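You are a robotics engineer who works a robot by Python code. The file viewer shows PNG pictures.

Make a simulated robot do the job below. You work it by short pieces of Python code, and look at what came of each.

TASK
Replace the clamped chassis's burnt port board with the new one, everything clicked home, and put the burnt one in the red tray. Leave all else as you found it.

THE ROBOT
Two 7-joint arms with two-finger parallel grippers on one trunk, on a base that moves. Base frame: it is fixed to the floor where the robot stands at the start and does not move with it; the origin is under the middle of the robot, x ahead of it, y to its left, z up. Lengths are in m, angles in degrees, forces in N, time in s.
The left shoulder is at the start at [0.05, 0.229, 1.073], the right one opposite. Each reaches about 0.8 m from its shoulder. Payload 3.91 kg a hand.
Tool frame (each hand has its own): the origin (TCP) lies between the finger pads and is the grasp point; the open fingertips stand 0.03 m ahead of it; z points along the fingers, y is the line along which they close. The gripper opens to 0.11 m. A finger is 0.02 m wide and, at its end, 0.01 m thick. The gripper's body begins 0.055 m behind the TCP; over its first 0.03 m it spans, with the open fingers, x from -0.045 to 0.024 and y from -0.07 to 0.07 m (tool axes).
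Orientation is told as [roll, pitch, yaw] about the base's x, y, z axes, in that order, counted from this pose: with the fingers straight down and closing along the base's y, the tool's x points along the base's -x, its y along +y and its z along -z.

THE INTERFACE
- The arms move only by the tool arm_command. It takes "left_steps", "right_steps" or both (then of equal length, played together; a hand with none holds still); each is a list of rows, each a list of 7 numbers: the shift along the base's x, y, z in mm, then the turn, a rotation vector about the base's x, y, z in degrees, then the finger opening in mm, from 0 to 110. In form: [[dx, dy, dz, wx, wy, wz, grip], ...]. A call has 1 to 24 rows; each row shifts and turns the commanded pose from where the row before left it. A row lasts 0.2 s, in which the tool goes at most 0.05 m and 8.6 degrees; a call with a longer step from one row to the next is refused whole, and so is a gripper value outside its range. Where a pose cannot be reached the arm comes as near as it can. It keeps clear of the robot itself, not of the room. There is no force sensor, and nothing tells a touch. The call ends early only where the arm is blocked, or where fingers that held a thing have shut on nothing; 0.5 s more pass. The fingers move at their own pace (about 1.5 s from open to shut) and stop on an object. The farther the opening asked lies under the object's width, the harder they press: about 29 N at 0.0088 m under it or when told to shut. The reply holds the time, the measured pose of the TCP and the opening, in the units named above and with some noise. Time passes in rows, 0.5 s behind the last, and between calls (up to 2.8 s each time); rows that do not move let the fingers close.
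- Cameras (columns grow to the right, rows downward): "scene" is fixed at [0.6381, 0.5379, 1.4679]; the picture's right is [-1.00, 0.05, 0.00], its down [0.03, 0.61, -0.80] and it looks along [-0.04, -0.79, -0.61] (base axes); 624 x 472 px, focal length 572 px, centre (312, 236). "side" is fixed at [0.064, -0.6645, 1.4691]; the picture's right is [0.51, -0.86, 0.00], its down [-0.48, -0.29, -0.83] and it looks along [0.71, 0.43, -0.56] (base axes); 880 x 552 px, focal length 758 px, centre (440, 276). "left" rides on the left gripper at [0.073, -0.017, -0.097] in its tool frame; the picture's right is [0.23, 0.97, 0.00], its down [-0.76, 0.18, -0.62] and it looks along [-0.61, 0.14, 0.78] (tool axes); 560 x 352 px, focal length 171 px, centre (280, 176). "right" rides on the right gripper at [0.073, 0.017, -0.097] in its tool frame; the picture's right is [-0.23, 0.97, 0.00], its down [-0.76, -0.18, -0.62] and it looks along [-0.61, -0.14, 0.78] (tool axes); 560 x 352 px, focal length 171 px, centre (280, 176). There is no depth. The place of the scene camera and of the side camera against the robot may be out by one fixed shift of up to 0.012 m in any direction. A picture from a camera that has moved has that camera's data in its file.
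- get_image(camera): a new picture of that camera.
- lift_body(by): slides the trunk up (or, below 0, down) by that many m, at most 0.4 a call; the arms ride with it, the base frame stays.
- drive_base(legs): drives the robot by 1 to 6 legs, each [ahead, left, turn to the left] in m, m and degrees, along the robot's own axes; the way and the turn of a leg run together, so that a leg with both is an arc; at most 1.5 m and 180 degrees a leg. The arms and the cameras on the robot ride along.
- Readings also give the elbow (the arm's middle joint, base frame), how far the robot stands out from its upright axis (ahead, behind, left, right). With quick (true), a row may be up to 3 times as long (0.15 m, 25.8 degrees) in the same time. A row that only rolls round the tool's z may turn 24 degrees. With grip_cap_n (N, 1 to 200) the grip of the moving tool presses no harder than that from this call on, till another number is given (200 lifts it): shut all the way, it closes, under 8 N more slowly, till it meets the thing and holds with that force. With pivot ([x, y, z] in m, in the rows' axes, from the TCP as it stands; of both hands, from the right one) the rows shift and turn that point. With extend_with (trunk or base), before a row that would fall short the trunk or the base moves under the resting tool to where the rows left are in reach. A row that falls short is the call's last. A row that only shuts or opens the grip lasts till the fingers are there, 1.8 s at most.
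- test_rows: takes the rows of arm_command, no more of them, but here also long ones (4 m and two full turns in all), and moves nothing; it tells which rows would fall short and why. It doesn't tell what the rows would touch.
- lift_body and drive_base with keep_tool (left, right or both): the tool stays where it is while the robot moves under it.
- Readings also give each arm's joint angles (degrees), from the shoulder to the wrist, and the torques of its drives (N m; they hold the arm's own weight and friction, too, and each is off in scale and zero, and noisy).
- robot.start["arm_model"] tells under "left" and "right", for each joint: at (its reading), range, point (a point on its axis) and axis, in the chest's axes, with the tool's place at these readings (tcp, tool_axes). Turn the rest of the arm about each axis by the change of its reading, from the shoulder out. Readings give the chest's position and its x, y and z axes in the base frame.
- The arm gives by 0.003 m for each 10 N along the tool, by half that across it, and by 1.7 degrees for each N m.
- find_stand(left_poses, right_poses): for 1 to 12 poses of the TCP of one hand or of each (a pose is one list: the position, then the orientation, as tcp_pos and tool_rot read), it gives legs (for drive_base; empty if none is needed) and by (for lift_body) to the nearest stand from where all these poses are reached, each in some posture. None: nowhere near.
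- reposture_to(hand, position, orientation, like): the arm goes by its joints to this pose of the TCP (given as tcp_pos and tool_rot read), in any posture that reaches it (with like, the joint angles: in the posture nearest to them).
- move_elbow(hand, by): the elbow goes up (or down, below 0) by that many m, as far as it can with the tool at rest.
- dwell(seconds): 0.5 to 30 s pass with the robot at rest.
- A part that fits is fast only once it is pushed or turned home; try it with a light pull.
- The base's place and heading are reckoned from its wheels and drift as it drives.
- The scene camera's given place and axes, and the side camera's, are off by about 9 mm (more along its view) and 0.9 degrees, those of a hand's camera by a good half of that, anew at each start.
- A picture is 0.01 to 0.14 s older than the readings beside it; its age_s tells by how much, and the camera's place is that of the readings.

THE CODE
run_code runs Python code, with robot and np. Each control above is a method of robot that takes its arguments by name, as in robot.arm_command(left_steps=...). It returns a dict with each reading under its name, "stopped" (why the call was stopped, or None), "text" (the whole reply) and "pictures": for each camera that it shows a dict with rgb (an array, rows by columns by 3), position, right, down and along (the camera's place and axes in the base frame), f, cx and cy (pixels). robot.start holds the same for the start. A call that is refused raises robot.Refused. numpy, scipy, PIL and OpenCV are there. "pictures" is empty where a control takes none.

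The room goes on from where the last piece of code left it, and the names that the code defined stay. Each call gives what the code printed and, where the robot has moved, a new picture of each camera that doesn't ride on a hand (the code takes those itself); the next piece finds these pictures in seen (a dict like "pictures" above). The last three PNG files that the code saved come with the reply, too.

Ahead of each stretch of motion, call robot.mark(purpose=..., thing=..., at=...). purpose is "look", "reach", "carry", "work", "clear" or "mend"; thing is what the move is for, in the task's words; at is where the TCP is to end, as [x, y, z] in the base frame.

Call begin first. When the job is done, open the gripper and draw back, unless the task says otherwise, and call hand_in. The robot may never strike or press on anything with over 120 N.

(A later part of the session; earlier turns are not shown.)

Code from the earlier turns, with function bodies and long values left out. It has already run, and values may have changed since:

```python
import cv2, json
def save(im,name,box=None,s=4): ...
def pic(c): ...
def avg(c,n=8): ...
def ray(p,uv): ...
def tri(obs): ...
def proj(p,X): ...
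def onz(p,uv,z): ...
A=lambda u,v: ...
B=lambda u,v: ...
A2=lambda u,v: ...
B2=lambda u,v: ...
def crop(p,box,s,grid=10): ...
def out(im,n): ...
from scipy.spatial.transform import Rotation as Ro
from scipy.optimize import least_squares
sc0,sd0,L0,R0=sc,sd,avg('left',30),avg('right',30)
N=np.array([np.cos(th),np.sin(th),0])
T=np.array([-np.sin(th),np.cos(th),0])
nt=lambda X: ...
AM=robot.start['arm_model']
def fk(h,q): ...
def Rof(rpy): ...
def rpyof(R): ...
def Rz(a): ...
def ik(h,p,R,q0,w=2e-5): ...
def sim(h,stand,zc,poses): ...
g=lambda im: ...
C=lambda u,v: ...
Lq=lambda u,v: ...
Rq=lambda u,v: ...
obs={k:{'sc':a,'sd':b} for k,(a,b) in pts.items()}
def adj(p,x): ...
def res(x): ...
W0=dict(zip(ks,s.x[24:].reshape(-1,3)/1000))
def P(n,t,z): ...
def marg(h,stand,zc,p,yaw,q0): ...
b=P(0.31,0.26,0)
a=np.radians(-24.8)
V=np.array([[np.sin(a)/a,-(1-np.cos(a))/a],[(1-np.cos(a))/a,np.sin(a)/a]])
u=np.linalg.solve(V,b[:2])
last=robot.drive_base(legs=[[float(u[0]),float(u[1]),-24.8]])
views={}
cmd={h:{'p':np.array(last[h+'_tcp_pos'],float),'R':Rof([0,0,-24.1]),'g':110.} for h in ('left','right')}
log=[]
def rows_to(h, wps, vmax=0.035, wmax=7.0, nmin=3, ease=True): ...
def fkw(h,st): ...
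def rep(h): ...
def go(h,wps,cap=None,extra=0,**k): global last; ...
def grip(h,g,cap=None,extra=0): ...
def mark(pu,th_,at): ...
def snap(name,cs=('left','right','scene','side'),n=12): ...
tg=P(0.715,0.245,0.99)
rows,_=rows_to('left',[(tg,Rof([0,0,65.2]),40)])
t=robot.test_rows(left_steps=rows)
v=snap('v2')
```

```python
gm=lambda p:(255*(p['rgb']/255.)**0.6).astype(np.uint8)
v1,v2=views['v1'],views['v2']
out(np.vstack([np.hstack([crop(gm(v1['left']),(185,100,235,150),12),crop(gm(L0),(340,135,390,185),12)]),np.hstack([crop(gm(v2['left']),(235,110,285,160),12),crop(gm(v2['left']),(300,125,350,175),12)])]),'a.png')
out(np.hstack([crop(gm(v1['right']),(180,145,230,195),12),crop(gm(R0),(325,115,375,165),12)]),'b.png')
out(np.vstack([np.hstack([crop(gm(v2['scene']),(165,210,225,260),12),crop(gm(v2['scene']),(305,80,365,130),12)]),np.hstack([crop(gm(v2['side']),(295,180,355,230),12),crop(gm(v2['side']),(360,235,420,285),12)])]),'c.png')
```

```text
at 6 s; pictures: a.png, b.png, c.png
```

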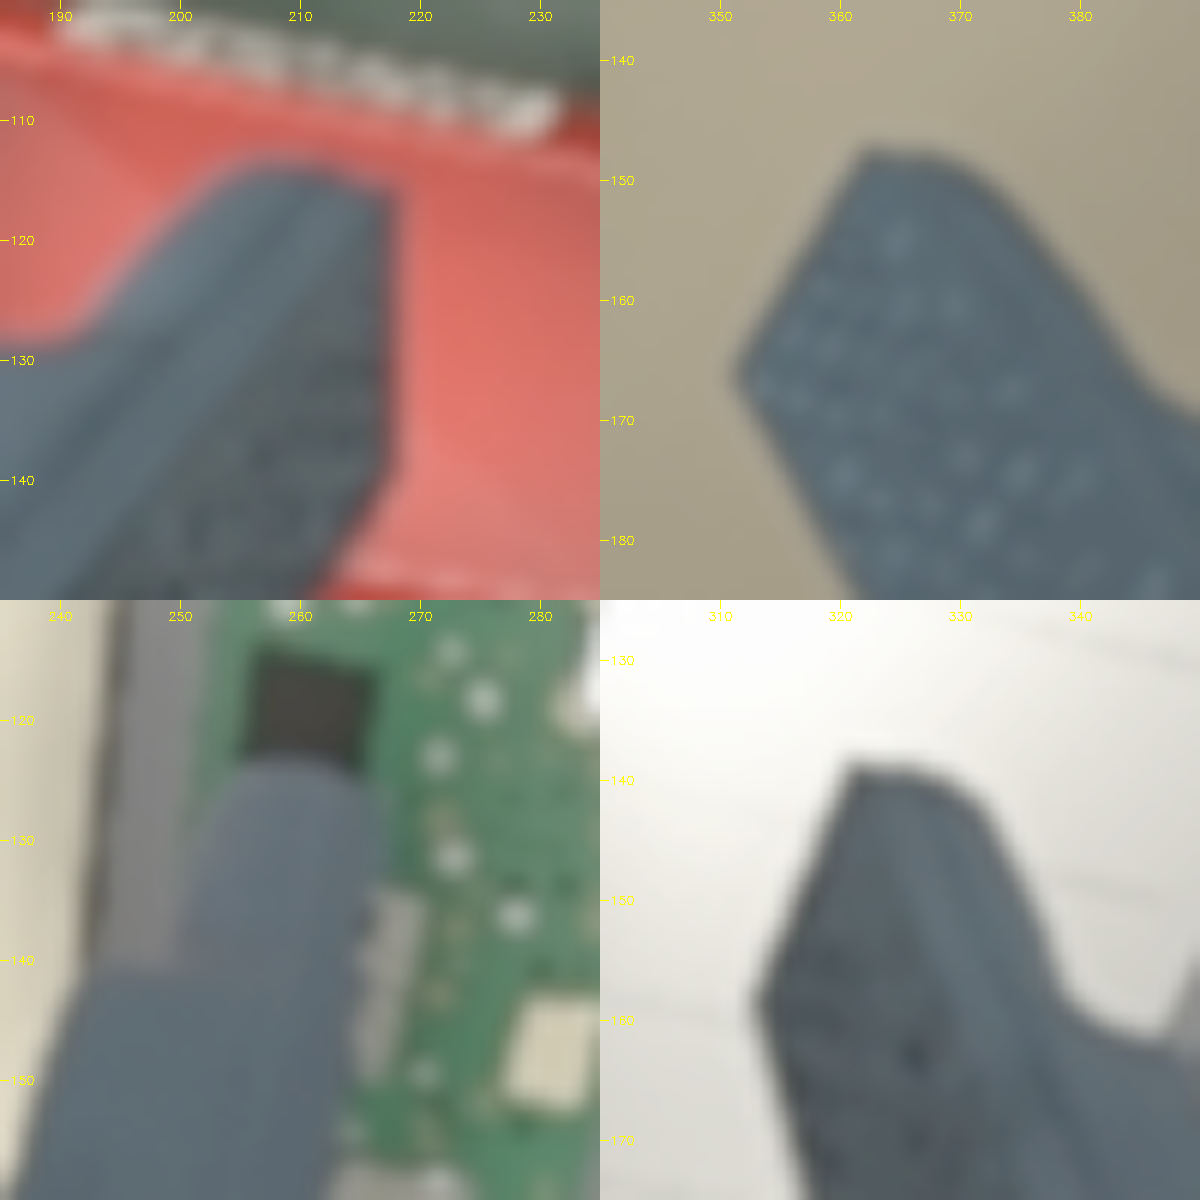

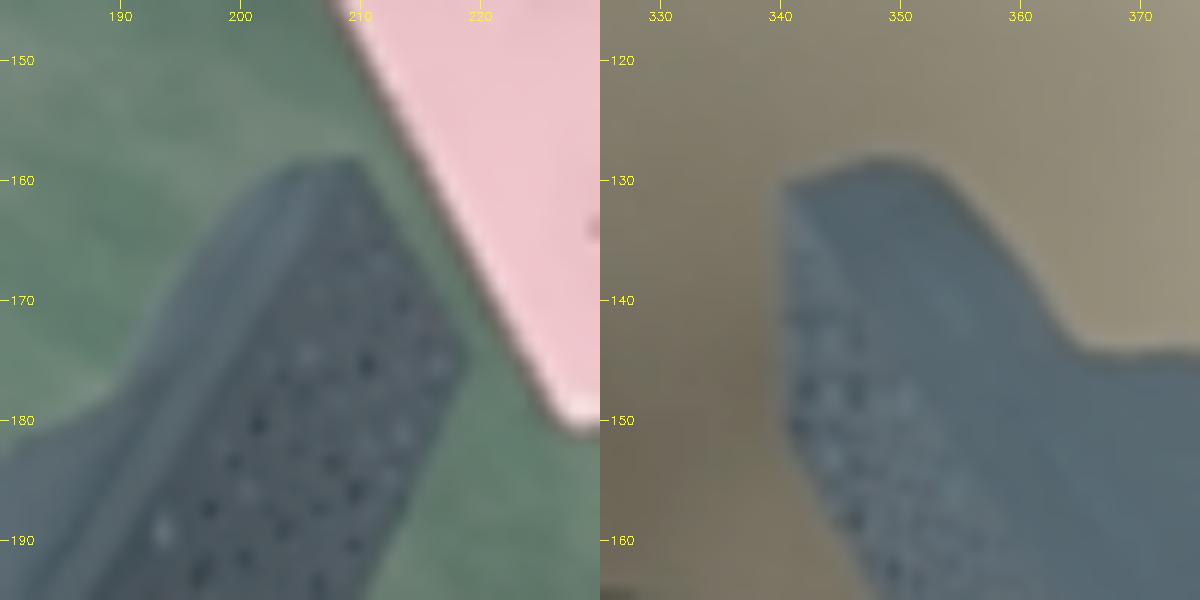

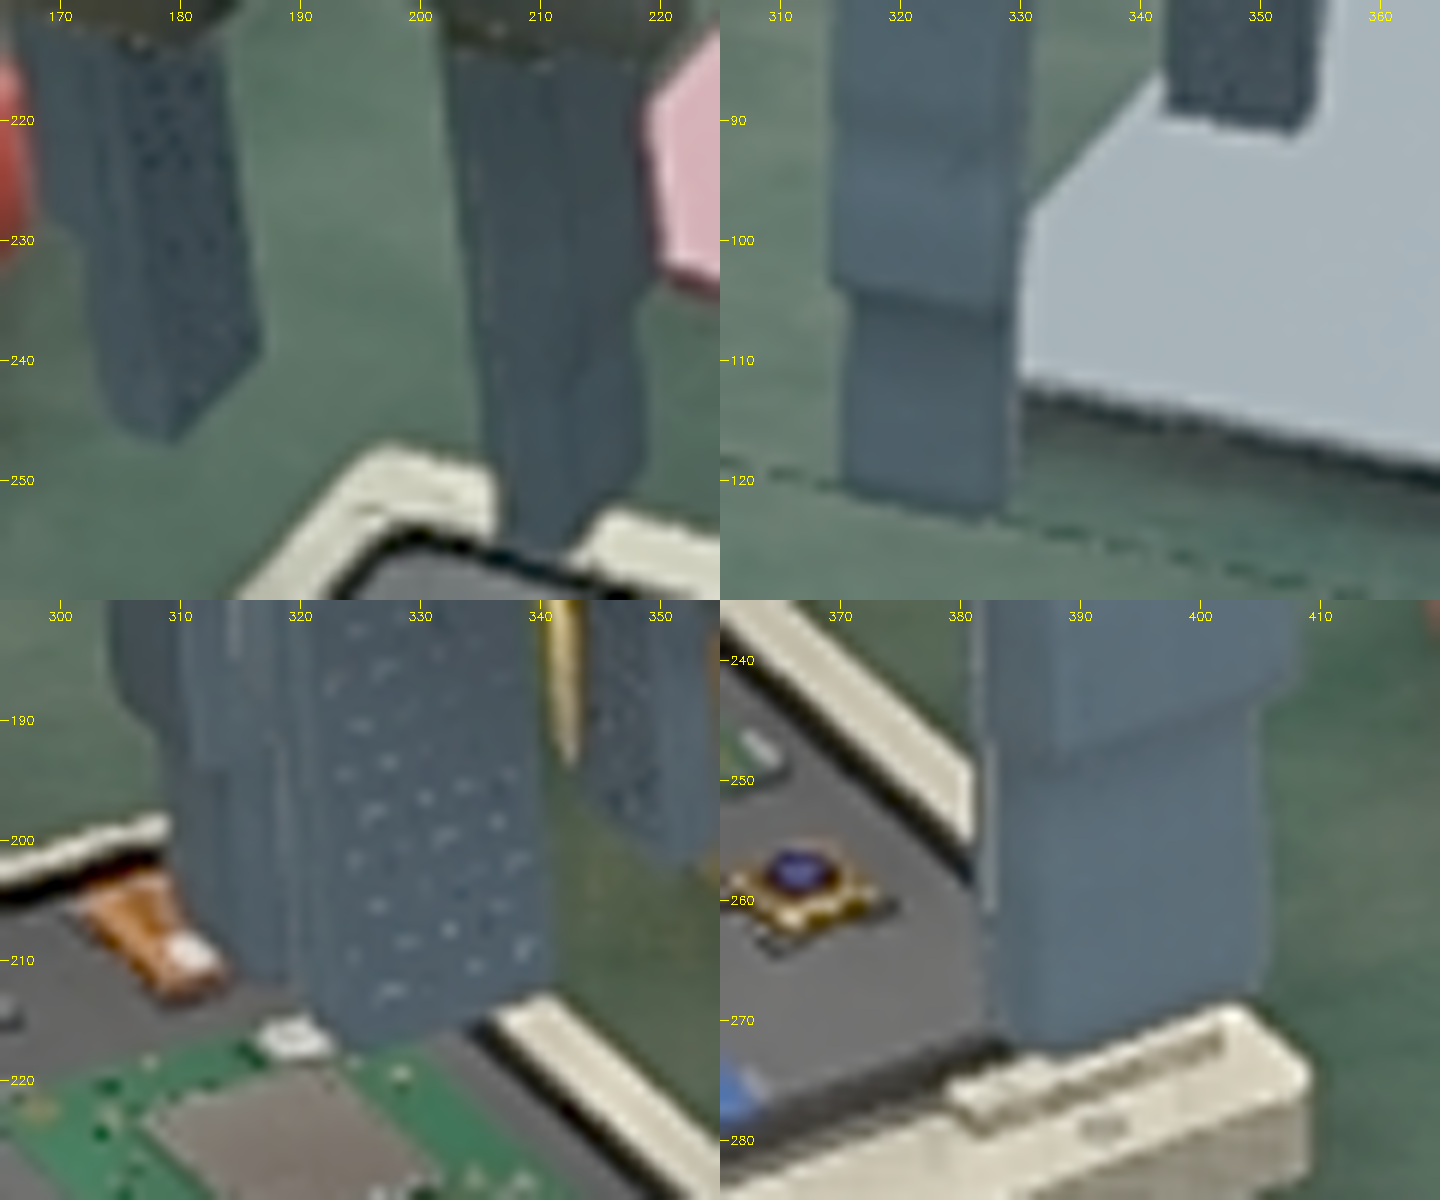

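```python
from scipy.sparse import lil_matrix
# nominal mounts from the readings
def toolpose(st,h): return np.array(st[h+'_tcp_pos'],float),Rof(st[h+'_tool_rot'])
MNT={}
for h in ('left','right'):
    ps_=[];Rs_=[]
    for vv in (v1,v2):
        p,R=toolpose(vv['st'],h);c=vv[h];ps_.append(R.T@(c['position']-p));Rs_.append(R.T@np.array([c['right'],c['down'],c['along']]).T)
    MNT[h]=(np.mean(ps_,0),Ro.from_matrix(Rs_).mean().as_matrix());print(h,ps_)
O=[]  # (view,cam,point,uv,sigma)
for k,d in obs.items():
    for c,uv in d.items():
        if c=='sc':O.append(('v1','scene',k,uv,.4))
        if c=='sd':O.append(('v1','side',k,uv,.4))
def add(vn,c,d,f=lambda u,v:(u,v),s=.4):
    for k,uv in d.items():O.append((vn,c,k,f(*uv),s))
t3=lambda u,v:(u/3,v/3)
add('v1','left',{'plugP':(668,21),'plugM':(774,56),'cam':(693,118),'chip':(790,145),'conn':(867,81),'conn2':(960,199),'coin':(1051,135),'clampL':(1142,86),'matD':(472,152),'sheetBL':(498,301)},t3,.5)
add('v1','right',{'plugP':(1203,370),'plugM':(1287,355),'cam':(1213,409),'chip':(1290,393),'conn':(1362,335),'conn2':(1446,366),'coin':(1543,296),'clampL':(1647,235),'clampR':(1152,335),'white':(1207,270),'red':(1601,207),'batNR':(1265,185),'batFR':(1228,337),'batNL':(1610,105),'batFL':(1515,277),'newconn':(814.5,321),'newusb':(780.5,302),'newchip':(807.5,289),'matA':(551,291),'matB':(681,543),'matC':(1036,170),'matD':(1032,481)},t3,.5)
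t5=lambda u,v:(120+u/5,v/5)
add('v2','left',{'plugP':(903.5,342),'plugM':(840,581),'cam':(735,374),'conn':(807,738),'coin':(746,987),'clampR':(1137,145),'white':(1208,366),'red':(877,1006),'batNR':(1298,515),'batFR':(961,426),'batFL':(799,943)},t5)
Fk=lambda h,sx,sy:('F',h,sx,sy)
add('v1','left',{Fk('left',1,-1):(218.3,115.6),Fk('left',-1,-1):(218.0,139.8),Fk('left',1,1):(361.7,146.8),Fk('left',-1,1):(350.8,166.3)},s=.25)
add('v2','left',{Fk('left',1,1):(320.6,138.0),Fk('left',-1,1):(312.6,158.5)},s=.25)
add('v1','right',{Fk('right',1,-1):(209.7,157.7),Fk('right',-1,-1):(219.3,174.6),Fk('right',1,1):(340,130.2),Fk('right',-1,1):(340.2,151.5)},s=.25)
add('v2','scene',{Fk('left',-1,-1):(179.3,247.2),Fk('left',1,-1):(187,239.3),Fk('right',-1,-1):(342,89.5),Fk('right',1,-1):(353.3,91.5)})
add('v2','side',{Fk('right',1,1):(323.3,217.8),Fk('right',-1,1):(341.3,212.5),Fk('left',-1,-1):(343.3,196.5),Fk('left',1,-1):(350.5,202.7)},s=.6)
level=[('matA','matB'),('matA','matC'),('matC','matD'),('batNR','batNL'),('batFR','batNR'),('batFL','batNL'),('white','red'),('clampL','clampR'),('plugP','plugM')]
W=dict(W0)
def rv2(x): return cv2.Rodrigues(np.radians(np.array(x,float)))[0]
def BA(verbose=True,sp=0.7,sr=0.12):
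    global W,CAM,POSE,FING,MX
    wk=sorted({o[2] for o in O if isinstance(o[2],str)})
    pk=sorted({(o[0],o[1]) for o in O if o[1] in MNT}|{(o[0],o[2][1]) for o in O if not isinstance(o[2],str)})
    ci={'scene':0,'side':6,'left':12,'right':18};pi={k:26+6*i for i,k in enumerate(pk)};w0=26+6*len(pk);wi={k:w0+3*i for i,k in enumerate(wk)}
    base={k:toolpose(views[k[0]]['st'],k[1]) for k in pk}
    def unpack(x):
        pose={k:(base[k][0]+x[i:i+3]/1000,rv2(x[i+3:i+6])@base[k][1]) for k,i in pi.items()}
        cam={'scene':adj(sc0,x[0:6]),'side':adj(sd0,x[6:12])}
        mx={h:(MNT[h][0]+x[ci[h]:ci[h]+3]/1000,rv2(x[ci[h]+3:ci[h]+6])@MNT[h][1]) for h in MNT}
        for k,(p,R) in pose.items():
            Rc=R@mx[k[1]][1];cam[k]={'position':p+R@mx[k[1]][0],'right':Rc[:,0],'down':Rc[:,1],'along':Rc[:,2],'f':170.9,'cx':280.,'cy':176.}
        return pose,cam,mx
    def res(x):
        pose,cam,mx=unpack(x);r=[]
        for vn,c,k,uv,s_ in O:
            cm=cam[c] if c in('scene','side') else cam[(vn,c)]
            if isinstance(k,str):X=x[wi[k]:wi[k]+3]/1000
            else:
                p,R=pose[(vn,k[1])];X=p+R@np.array([k[2]*(10+x[24])/1000,k[3]*views[vn]['st'][k[1]+'_gripper_width']/2,(30+x[25])/1000])
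            r.append((proj(cm,X)-uv)/s_)
        r.append([(x[wi[a]+2]-x[wi[b]+2])/0.2 for a,b in level])
        r.append(x[:w0]/np.array(([7]*3+[.8]*3)*2+([6]*3+[.5]*3)*2+[.5,.3]+([sp]*3+[sr]*3)*len(pk)))
        return np.concatenate(r)
    s=least_squares(res,np.r_[np.zeros(w0),np.concatenate([W[k] for k in wk])*1000],loss='soft_l1',f_scale=1.5,max_nfev=30)
    x=s.x;W.update({k:x[i:i+3]/1000 for k,i in wi.items()});POSE,CAM,MX=unpack(x);FING=x[24:26]+[10,30]
    if verbose:
        print(x[:24].reshape(4,6),FING,'rms',np.sqrt(np.mean(s.fun**2)))
        for k,i in pi.items():print(k,x[i:i+6].round(2),(nt(POSE[k][0])*1000).round(1),rpyof(POSE[k][1]).round(2))
        for o,e in zip(O,s.fun[:2*len(O)].reshape(-1,2)):
            if np.abs(e).max()>2.2:print('big',o[:3],e*o[4])
BA()
for k in W:print(k,(nt(W[k])*1000).round(1))
```

```text
left [array([ 0.0721, -0.016 , -0.0963]), array([ 0.0739, -0.0163, -0.0964])]
right [array([ 0.0715,  0.0166, -0.0979]), array([ 0.0737,  0.0166, -0.097 ])]
[[ -2.5412  -3.8129  -0.0054   1.416    1.2371   0.0319]
 [ -3.4007  -1.5109  -3.8039  -0.672    0.5229   0.5048]
 [-13.4538  -7.6413   6.0762  -0.5608  -0.2206   0.1357]
 [  0.7522   4.9936  -0.0639  -0.1749   0.0631  -0.1561]] [ 9.5276 28.1079] rms 0.8804099619114513
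('v1', 'left') [ 0.64  0.64  1.93 -0.24 -0.05 -0.04] [ 789.1  311.8 1114.2] [ -0.2   -0.04 -24.14]
('v1', 'right') [ 0.2   0.14  1.05  0.03 -0.02 -0.05] [ 615.6  -20.2 1105.6] [  0.04  -0.11 -24.05]
('v2', 'left') [ 2.19 -1.   -0.6  -0.01 -0.05  0.04] [718.9 247.  990.4] [-0.15 -0.01 65.04]
('v2', 'right') [ 2.33  0.02  0.67  0.04 -0.03 -0.03] [ 618.   -19.1 1105.7] [  0.05  -0.01 -24.03]
big ('v1', 'right', 'matA') [-1.5189  0.1512]
big ('v2', 'left', 'red') [-0.2802  1.1855]
big ('v2', 'left', ('F', 'left', -1, 1)) [-0.9588  0.002 ]
cam [748.1 218.4 879.9]
coin [712.2 394.8 879.1]
plugM [716.3 254.4 880. ]
plugP [716.3 205.4 880.1]
white [653.8 195.7 879. ]
red [666.2 397.3 879. ]
clampR [685.4 167.8 883.9]
clampL [685.4 425.8 883.9]
conn [714.2 298.5 878.3]
conn2 [748.7 360.7 878.4]
chip [747.4 267.2 878.1]
newconn [634.1 -34.  876.4]
newusb [619. -51. 878.]
newchip [614.7 -34.  877.3]
matA [ 584.6 -191.8  865.3]
matB [ 791.4 -191.4  865.4]
matC [585.3 101.2 865.3]
matD [791.5 101.6 865.3]
batNR [616.7 217.9 875.9]
batFR [698.3 218.  875.9]
batNL [617.8 375.4 875.8]
batFL [698.4 375.1 875.8]
nearL [857.  250.  886.5]
nearR [861.1 124.8 887. ]
farL [952.3 253.5 887.1]
sheetBL [872.1 100.1 862.3]
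sheetTL [1022.8   95.2 1127.8]
at 6 s; pictures: none, as the robot has not moved
```

```python
def proj(p,X):
    d=np.array(X)-p['position'];z=d@p['along'];a=(d@p['right'])/z;b=(d@p['down'])/z
    k=1+p.get('k1',0)*(a*a+b*b)
    return np.stack([p['cx']+p['f']*a*k,p['cy']+p['f']*b*k],-1)
def ray(p,uv):
    a0=(uv[0]-p['cx'])/p['f'];b0=(uv[1]-p['cy'])/p['f'];a,b=a0,b0
    for i in range(8):k=1+p.get('k1',0)*(a*a+b*b);a,b=a0/k,b0/k
    d=np.array(p['along'])+np.array(p['right'])*a+np.array(p['down'])*b
    return np.array(p['position']),d/np.linalg.norm(d)
MNT={'left':(np.array([0.0728,-0.0171,-0.097]),MNT['left'][1]),'right':(np.array([0.0728,0.0171,-0.097]),MNT['right'][1])}
def pose_from_cam(vv,h):
    c=vv[h];Rc=Ro.from_matrix(np.array([c['right'],c['down'],c['along']]).T).as_matrix();R=Rc@MNT[h][1].T
    return c['position']-R@MNT[h][0],R
for vn in views:
    for h in MNT:
        p,R=pose_from_cam(views[vn],h);print(vn,h,nt(p)*1000,rpyof(R).round(2),nt(np.array(views[vn]['st'][h+'_tcp_pos']))*1000,views[vn]['st'][h+'_tool_rot'])
def basepose(vn,h):
    p,R=toolpose(views[vn]['st'],h)
    if h in views[vn]:
        p2,R2=pose_from_cam(views[vn],h);return (p+p2)/2,Ro.from_matrix([R,R2]).mean().as_matrix()
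    return p,R
def BA(verbose=True,sp=0.5,sr=0.1,sf=1e-3,sk=1e-3):
    global W,CAM,POSE,FING,MX,INT
    wk=sorted({o[2] for o in O if isinstance(o[2],str)})
    pk=sorted({(o[0],o[1]) for o in O if o[1] in MNT}|{(o[0],o[2][1]) for o in O if not isinstance(o[2],str)})
    ci={'scene':0,'side':6,'left':12,'right':18};pi={k:34+6*i for i,k in enumerate(pk)};w0=34+6*len(pk);wi={k:w0+3*i for i,k in enumerate(wk)}
    base={k:basepose(*k) for k in pk};f0={'scene':sc0['f'],'side':sd0['f'],'left':170.9,'right':170.9}
    def unpack(x):
        pose={k:(base[k][0]+x[i:i+3]/1000,rv2(x[i+3:i+6])@base[k][1]) for k,i in pi.items()}
        it={c:{'f':f0[c]*(1+x[26+i//6]/100),'k1':x[30+i//6]/100} for c,i in ci.items()}
        cam={'scene':{**adj(sc0,x[0:6]),**it['scene']},'side':{**adj(sd0,x[6:12]),**it['side']}}
        mx={h:(MNT[h][0]+x[ci[h]:ci[h]+3]/1000,rv2(x[ci[h]+3:ci[h]+6])@MNT[h][1]) for h in MNT}
        for k,(p,R) in pose.items():
            Rc=R@mx[k[1]][1];cam[k]={'position':p+R@mx[k[1]][0],'right':Rc[:,0],'down':Rc[:,1],'along':Rc[:,2],'cx':280.,'cy':176.,**it[k[1]]}
        return pose,cam,mx,it
    def res(x):
        pose,cam,mx,it=unpack(x);r=[]
        for vn,c,k,uv,s_ in O:
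            cm=cam[c] if c in('scene','side') else cam[(vn,c)]
            if isinstance(k,str):X=x[wi[k]:wi[k]+3]/1000
            else:
                p,R=pose[(vn,k[1])];X=p+R@np.array([k[2]*(10+x[24])/1000,k[3]*views[vn]['st'][k[1]+'_gripper_width']/2,(30+x[25])/1000])
            r.append((proj(cm,X)-uv)/s_)
        r.append([(x[wi[a]+2]-x[wi[b]+2])/0.2 for a,b in level])
        r.append(x[:w0]/np.array(([7]*3+[.8]*3)*2+([6]*3+[.5]*3)*2+[1,3]+[sf]*4+[sk]*4+([sp]*3+[sr]*3)*len(pk)))
        return np.concatenate(r)
    s=least_squares(res,np.r_[np.zeros(w0),np.concatenate([W[k] for k in wk])*1000],loss='soft_l1',f_scale=1.5,max_nfev=30,x_scale='jac')
    x=s.x;W.update({k:x[i:i+3]/1000 for k,i in wi.items()});POSE,CAM,MX,INT=unpack(x);FING=x[24:26]+[10,30]
    if verbose:
        print(x[:24].reshape(4,6),FING,'f%',x[26:30],'k%',x[30:34],'cost',s.cost)
        for k,i in pi.items():print(k,x[i:i+6].round(2),(nt(POSE[k][0])*1000).round(1),rpyof(POSE[k][1]).round(2))
        for o,e in zip(O,s.fun[:2*len(O)].reshape(-1,2)):
            if np.abs(e).max()>2.2:print('big',o[:3],e*o[4])
for sf,sk in [(2,2),(1e-3,2),(1e-3,1e-3)]:
    BA(sf=sf,sk=sk)
    for k in ['plugM','plugP','batFR','newconn']:print(k,(nt(W[k])*1000).round(1))
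```

```text
v1 left [ 789.4407  312.0924 1111.5408] [  0.06   0.14 -24.18] [ 788.819   310.9482 1112.3   ] [0.0, 0.1, -24.1]
v1 right [ 616.9296  -20.9048 1105.4874] [ -0.03  -0.14 -23.98] [ 615.5216  -20.3995 1104.5   ] [0.0, -0.1, -24.0]
v2 left [715.6864 245.9502 990.4027] [-0.17 -0.04 65.08] [716.4684 247.0034 991.    ] [-0.1, 0.0, 65.0]
v2 right [ 614.919   -20.5495 1104.94  ] [  0.03   0.04 -24.02] [ 615.9335  -20.099  1105.    ] [0.0, 0.0, -24.0]
[[ -2.8236   0.9803  -3.3628   1.0892   0.8305  -0.324 ]
 [ -2.7945   2.4431 -14.709   -0.3906   0.2612   0.3028]
 [-11.427   -5.2621   6.0898  -0.0072  -0.5886   0.3905]
 [ -0.4689   4.4303   0.1232  -0.2235   0.3151  -0.0695]] [ 9.5464 28.4615] f% [ 0.531  -0.2631  1.4796 -0.5628] k% [ 3.9446  1.8067 -1.7475  0.1165] cost 75.39020763316232
('v1', 'left') [-0.09  0.21  0.22  0.    0.01 -0.01] [ 789.   311.7 1112.1] [  0.03   0.13 -24.15]
('v1', 'right') [-0.12  0.16  0.18  0.09  0.01 -0.16] [ 616.   -20.6 1105.2] [  0.07  -0.08 -24.14]
('v2', 'left') [ 1.16 -1.08 -0.34 -0.02  0.03 -0.02] [717.6 246.  990.4] [-0.11  0.01 65.02]
('v2', 'right') [ 0.37 -0.18 -0.63  0.04 -0.02 -0.06] [ 615.8  -20.3 1104.3] [  0.06   0.01 -24.07]
big ('v1', 'scene', 'matB') [0.0387 0.9477]
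big ('v2', 'left', 'red') [-0.2017  1.1044]
big ('v2', 'left', ('F', 'left', 1, 1)) [-0.5608 -0.2828]
big ('v2', 'left', ('F', 'left', -1, 1)) [-1.0169 -0.0545]
big ('v2', 'side', ('F', 'right', -1, 1)) [-1.661   0.3411]
plugM [715.6 253.6 880.5]
plugP [715.2 204.5 880.6]
batFR [697.6 217.4 876.2]
newconn [632.6 -33.9 876.1]
[[ -2.5319  -4.7371  -4.9073   1.2291   1.1533  -0.194 ]
 [ -2.6382   2.474  -12.2324  -0.5069   0.3331   0.4371]
 [-13.3121  -5.5617   7.6813  -0.1784  -0.3042   0.2853]
 [ -0.4345   4.1798  -0.7316  -0.3146   0.5487  -0.1562]] [ 9.5088 28.6464] f% [ 0.  0. -0. -0.] k% [ 2.3598  0.7487 -1.3769  0.1442] cost 55.7810569122497
('v1', 'left') [-0.19 -0.01  0.08 -0.04  0.03  0.01] [ 789.   311.4 1112. ] [ -0.01   0.13 -24.13]
('v1', 'right') [-0.31  0.2   0.38  0.07  0.   -0.08] [ 615.9  -20.6 1105.4] [  0.05  -0.09 -24.07]
('v2', 'left') [ 0.16 -0.29 -0.23  0.01  0.04  0.  ] [716.3 246.3 990.5] [-0.1  -0.01 65.04]
('v2', 'right') [ 0.4   0.1  -0.2   0.03 -0.02 -0.02] [ 615.7  -20.1 1104.8] [  0.05   0.01 -24.03]
big ('v1', 'right', 'matA') [-1.4248 -0.1975]
big ('v2', 'left', 'red') [-0.1998  1.1246]
big ('v2', 'left', ('F', 'left', -1, 1)) [-0.8971 -0.006 ]
plugM [714.2 253.3 880.5]
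plugP [713.9 204.4 880.5]
batFR [696.2 217.1 876.4]
newconn [631.8 -33.7 876.7]
[[ -2.8249  -2.7939  -7.8018   1.0143   0.8852  -0.3651]
 [ -4.1746   0.5442  -9.0235  -0.3231   0.545    0.2471]
 [-11.96    -4.2933   6.0122   0.2875  -0.7029   0.5096]
 [ -0.1036   4.5262  -1.603   -0.244    0.3899  -0.0441]] [ 9.5758 27.4835] f% [ 0. -0. -0. -0.] k% [ 0. -0. -0.  0.] cost 97.49916822887894
('v1', 'left') [-0.76  1.16  0.72  0.12  0.15 -0.01] [ 788.   312.3 1112.6] [  0.08   0.31 -24.15]
('v1', 'right') [-0.59  0.54  0.19  0.11  0.09 -0.18] [ 615.5  -20.4 1105.2] [  0.05   0.   -24.17]
('v2', 'left') [ 0.28 -0.87 -0.58 -0.05  0.11  0.01] [716.7 245.8 990.1] [-0.05  0.07 65.05]
('v2', 'right') [ 0.02 -0.04 -0.36  0.05 -0.02 -0.1 ] [ 615.5  -20.4 1104.6] [  0.07   0.02 -24.11]
big ('v1', 'scene', 'matB') [0.1645 0.9551]
big ('v1', 'scene', 'sheetTL') [0.3053 1.164 ]
big ('v1', 'right', 'matA') [-1.4206 -0.2235]
big ('v2', 'left', 'red') [-0.2298  0.9915]
big ('v1', 'left', ('F', 'left', -1, -1)) [0.5854 0.1284]
big ('v2', 'left', ('F', 'left', 1, 1)) [-0.7265 -0.2884]
big ('v2', 'left', ('F', 'left', -1, 1)) [-1.2004 -0.0255]
big ('v2', 'scene', ('F', 'left', 1, -1)) [ 0.3591 -0.9269]
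big ('v2', 'scene', ('F', 'right', -1, -1)) [-0.4752 -0.9382]
big ('v2', 'scene', ('F', 'right', 1, -1)) [-0.4371 -0.9708]
big ('v2', 'side', ('F', 'right', -1, 1)) [-1.8277  0.6318]
plugM [715.  253.5 880.7]
plugP [714.6 204.6 880.7]
batFR [696.9 217.2 876.7]
newconn [631.6 -33.9 876.6]
at 6 s; pictures: none, as the robot has not moved
```

```python
mark('reach','flex cable on the burnt port board',P(0.7135,0.229,0.906))
go('left',[(P(0.7135,0.229,0.922),None,20)],vmax=0.02)
v3=snap('v3')
out(crop(v3['left'],(210,30,390,200),7,10),'a.png')
out(np.hstack([crop(v3['scene'],(180,240,250,310),10),crop(v3['side'],(310,220,380,290),10)]),'b.png')
```

```text
left cmd [713.5 229.  922. ] read [713.6 229.9 921.3] [-0.1, 0.0, 65.0] w 0.0199 fk [ 402.   -39.1 -153.1] [-0.2  -0.03 89.19] 
  q [108.5, 7.6, -103.8, 94.5, -72.4, 77.9, -8.0] tq [11.36, 1.93, 6.44, -2.08, 0.01, -0.3, 0.29] chest [0.394, 0.11, 1.075] [-0.293, 0.21] stopped None
at 8 s; pictures: scene, side, a.png, b.png
```

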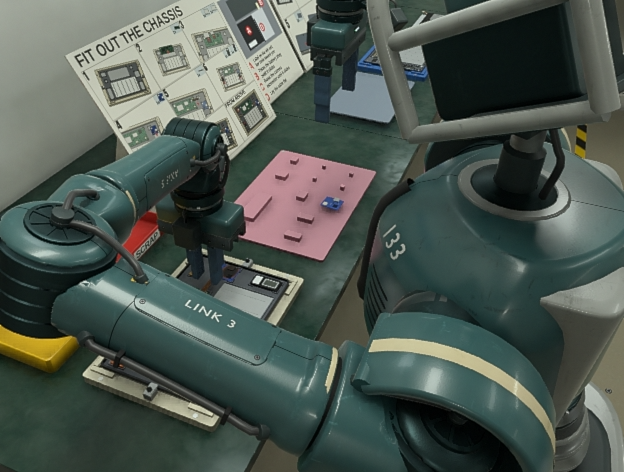

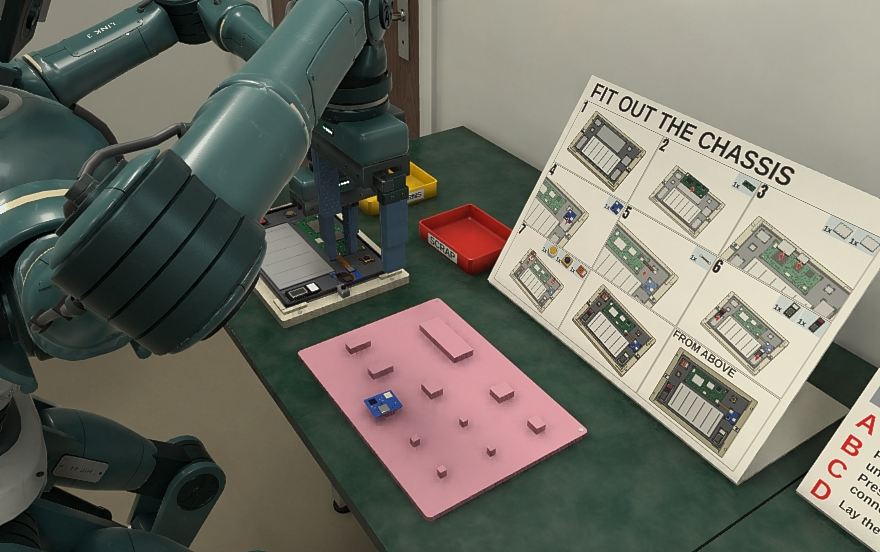

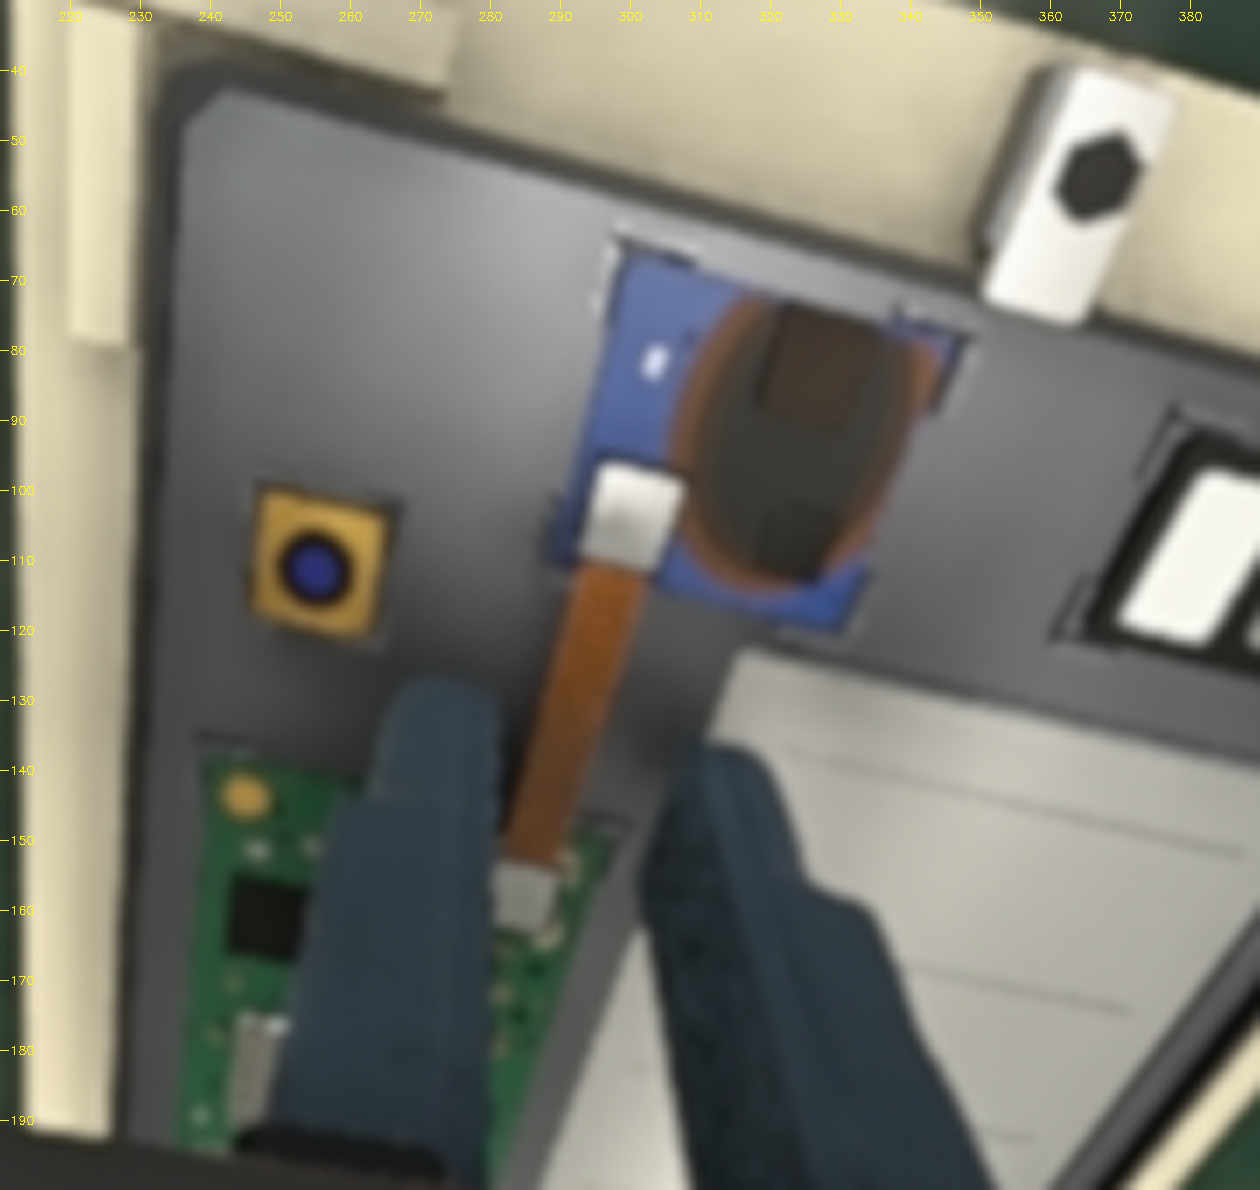

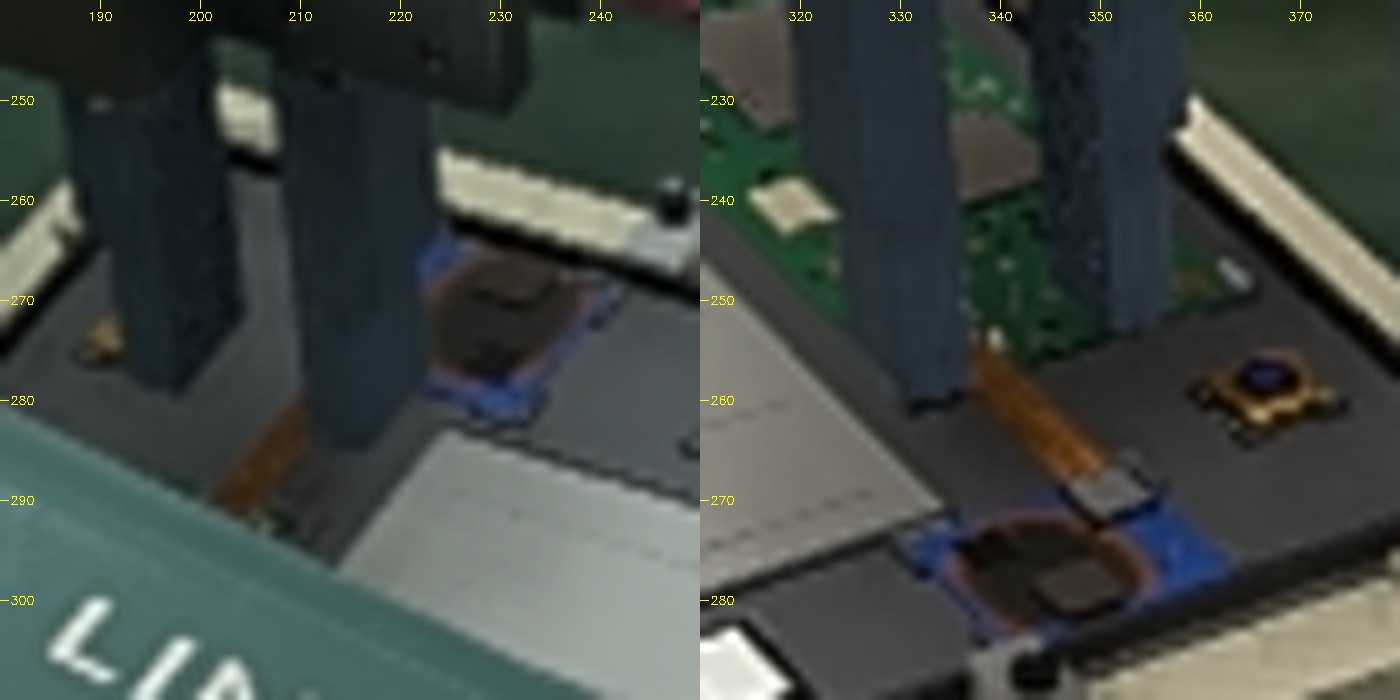

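```python
import scipy.optimize as so, types
def least_squares_gn(res,x0,f_scale=1.5,**k):
    x=x0.copy()
    for it in range(6):
        r=res(x);J=np.stack([(res(x+1e-4*e)-r)/1e-4 for e in np.eye(len(x))],1);d=np.zeros(len(x))
        for j in range(12):
            w=1/np.sqrt(1+((r+J@d)/f_scale)**2) if (it or j) else np.ones(len(r))
            H=J.T@(J*w[:,None])+1e-6*np.eye(len(x));d=-np.linalg.solve(H,J.T@(w*r))
        x=x+d
        if np.abs(d).max()<0.03:break
    r=res(x);return types.SimpleNamespace(x=x,fun=r,cost=np.sum(f_scale**2*(np.sqrt(1+(r/f_scale)**2)-1)))
def least_squares(f,x0,**k): return least_squares_gn(f,x0,**k) if k.get('x_scale')=='jac' else so.least_squares(f,x0,**k)
t7=lambda u,v:(210+u/7,30+v/7)
add('v3','left',{'plugP':(633,516),'plugM':(524,896),'cam':(315,569),'clampR':(1098,177),'batFR':(738,645)},t7,.3)
add('v3','left',{Fk('left',1,1):(690,738),Fk('left',-1,1):(639,885)},t7,.3)
add('v3','scene',{Fk('left',-1,-1):(197.3,279.7),Fk('left',1,-1):(204.5,271.8)})
add('v3','side',{Fk('left',1,-1):(351.3,253.7),Fk('left',1,1):(336.7,259.2)},s=.5)
O[:]=[o for o in O if o[:3] not in [('v2','left','red'),('v1','right','matA'),('v2','side',Fk('right',-1,1)),('v2','left',Fk('left',-1,1)),('v2','left',Fk('left',1,1))]]
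for sf,sk in [(1e-3,1e-3),(2,2)]:
    BA(sf=sf,sk=sk)
    for k in ['plugM','plugP','batFR','newconn','clampL','clampR']:print(k,(nt(W[k])*1000).round(1))
def ortho(cam,rgb,n0,n1,t0,t1,z,s=12,grid=5):
    # picture: up = +n, left = +t ; mm
    nn=n1-(np.arange(int((n1-n0)*s))+.5)/s;tt=t1-(np.arange(int((t1-t0)*s))+.5)/s
    X=(nn[:,None,None]*N+tt[None,:,None]*T+np.array([0,0,z]))/1000
    uv=proj(cam,X).astype(np.float32)-.5
    im=cv2.remap(rgb,uv[...,0],uv[...,1],cv2.INTER_CUBIC)
    if grid:
        for a in range(int(n0)//grid*grid+grid,int(n1),grid):
            y=int((n1-a)*s);cv2.line(im,(0,y),(8,y),(255,255,0),1);cv2.putText(im,str(a),(10,y+4),0,0.4,(255,255,0),1)
        for a in range(int(t0)//grid*grid+grid,int(t1),grid):
            x=int((t1-a)*s);cv2.line(im,(x,0),(x,8),(255,255,0),1);cv2.putText(im,str(a),(x-12,20),0,0.4,(255,255,0),1)
    return im
out(ortho(CAM[('v3','left')],v3['left']['rgb'],675,745,165,270,877),'a.png')
out(np.vstack([ortho(CAM['side'],sd0['rgb'],680,735,165,270,877),ortho(CAM['scene'],sc0['rgb'],680,735,165,270,877)]),'b.png')
```

```text
[[ -3.4989  -8.6288  -3.4811   1.348    1.2416  -0.081 ]
 [ -1.9324   2.3513  -9.4248  -0.6018   0.3758   0.4925]
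 [-13.8511  -5.3384   4.8034  -0.0209   0.1749   0.2476]
 [ -0.3746   4.5034  -1.9577  -0.1892   0.4735  -0.1378]] [ 9.5074 27.0953] f% [ 0.  0. -0. -0.] k% [ 0. -0. -0.  0.] cost 69.62163578935034
('v1', 'left') [-0.34 -0.31  0.42 -0.1   0.07  0.02] [ 788.9  311.1 1112.3] [ -0.08   0.14 -24.12]
('v1', 'right') [-0.15  0.27 -0.05  0.05  0.   -0.05] [ 616.   -20.5 1104.9] [  0.03  -0.1  -24.04]
('v2', 'left') [-0.33 -0.48 -0.25  0.02  0.04  0.04] [716.  245.9 990.5] [-0.09 -0.02 65.08]
('v2', 'right') [ 0.55  0.21 -0.21  0.02 -0.02  0.01] [ 615.8  -19.9 1104.8] [  0.04   0.02 -24.  ]
('v3', 'left') [0.38 0.27 0.18 0.01 0.   0.  ] [714.  230.3 921.3] [-0.1  -0.03 64.99]
big ('v1', 'side', 'batFR') [1.0394 0.4078]
big ('v3', 'left', ('F', 'left', 1, 1)) [-1.1611 -0.373 ]
big ('v3', 'left', ('F', 'left', -1, 1)) [-1.3787 -0.1995]
big ('v3', 'scene', ('F', 'left', -1, -1)) [ 0.9169 -0.0211]
big ('v3', 'side', ('F', 'left', 1, 1)) [ 1.0612 -1.5937]
plugM [713.7 252.1 881.9]
plugP [713.7 203.6 881.9]
batFR [696.5 215.8 877.8]
newconn [632.  -34.1 878.3]
clampL [683.4 422.6 885.9]
clampR [683.1 166.4 885.9]
[[ -2.5898  -4.0238  -1.2543   1.2698   1.2693  -0.124 ]
 [ -3.4356  -0.1472  -8.8825  -0.4864   0.3654   0.5584]
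 [-14.2936  -5.4991   6.5373  -0.1812  -0.0909   0.2333]
 [ -0.8038   4.2546  -1.4255  -0.237    0.4807  -0.1652]] [ 9.4947 27.1098] f% [ 0.4228  0.446  -0.9028 -0.4915] k% [ 1.7427 -0.1806 -0.7847  0.0569] cost 64.63101137100674
('v1', 'left') [-0.22 -0.33  0.07 -0.09  0.03  0.01] [ 789.1  311.1 1112. ] [ -0.06   0.11 -24.13]
('v1', 'right') [-0.14  0.03 -0.03  0.04 -0.   -0.05] [ 616.1  -20.7 1105. ] [  0.02  -0.1  -24.04]
('v2', 'left') [-0.26 -0.26 -0.3   0.02  0.03  0.03] [715.9 246.1 990.4] [-0.09 -0.02 65.07]
('v2', 'right') [ 0.42  0.12 -0.12  0.02 -0.01  0.01] [ 615.8  -20.  1104.9] [  0.04   0.02 -24.01]
('v3', 'left') [0.27 0.5  0.46 0.02 0.01 0.  ] [713.8 230.5 921.6] [-0.09 -0.03 64.99]
big ('v1', 'side', 'batFR') [1.0658 0.4051]
big ('v3', 'left', ('F', 'left', 1, 1)) [-1.0023 -0.3914]
big ('v3', 'left', ('F', 'left', -1, 1)) [-1.2722 -0.2216]
big ('v3', 'scene', ('F', 'left', -1, -1)) [ 1.0071 -0.0685]
big ('v3', 'side', ('F', 'left', 1, 1)) [ 1.0871 -1.5679]
plugM [713.5 252.3 882.2]
plugP [713.5 203.8 882.2]
batFR [696.4 216.1 878.1]
newconn [631.8 -34.1 878.7]
clampL [683.  423.  886.2]
clampR [683.  166.6 886.2]
at 8 s; pictures: a.png, b.png
```

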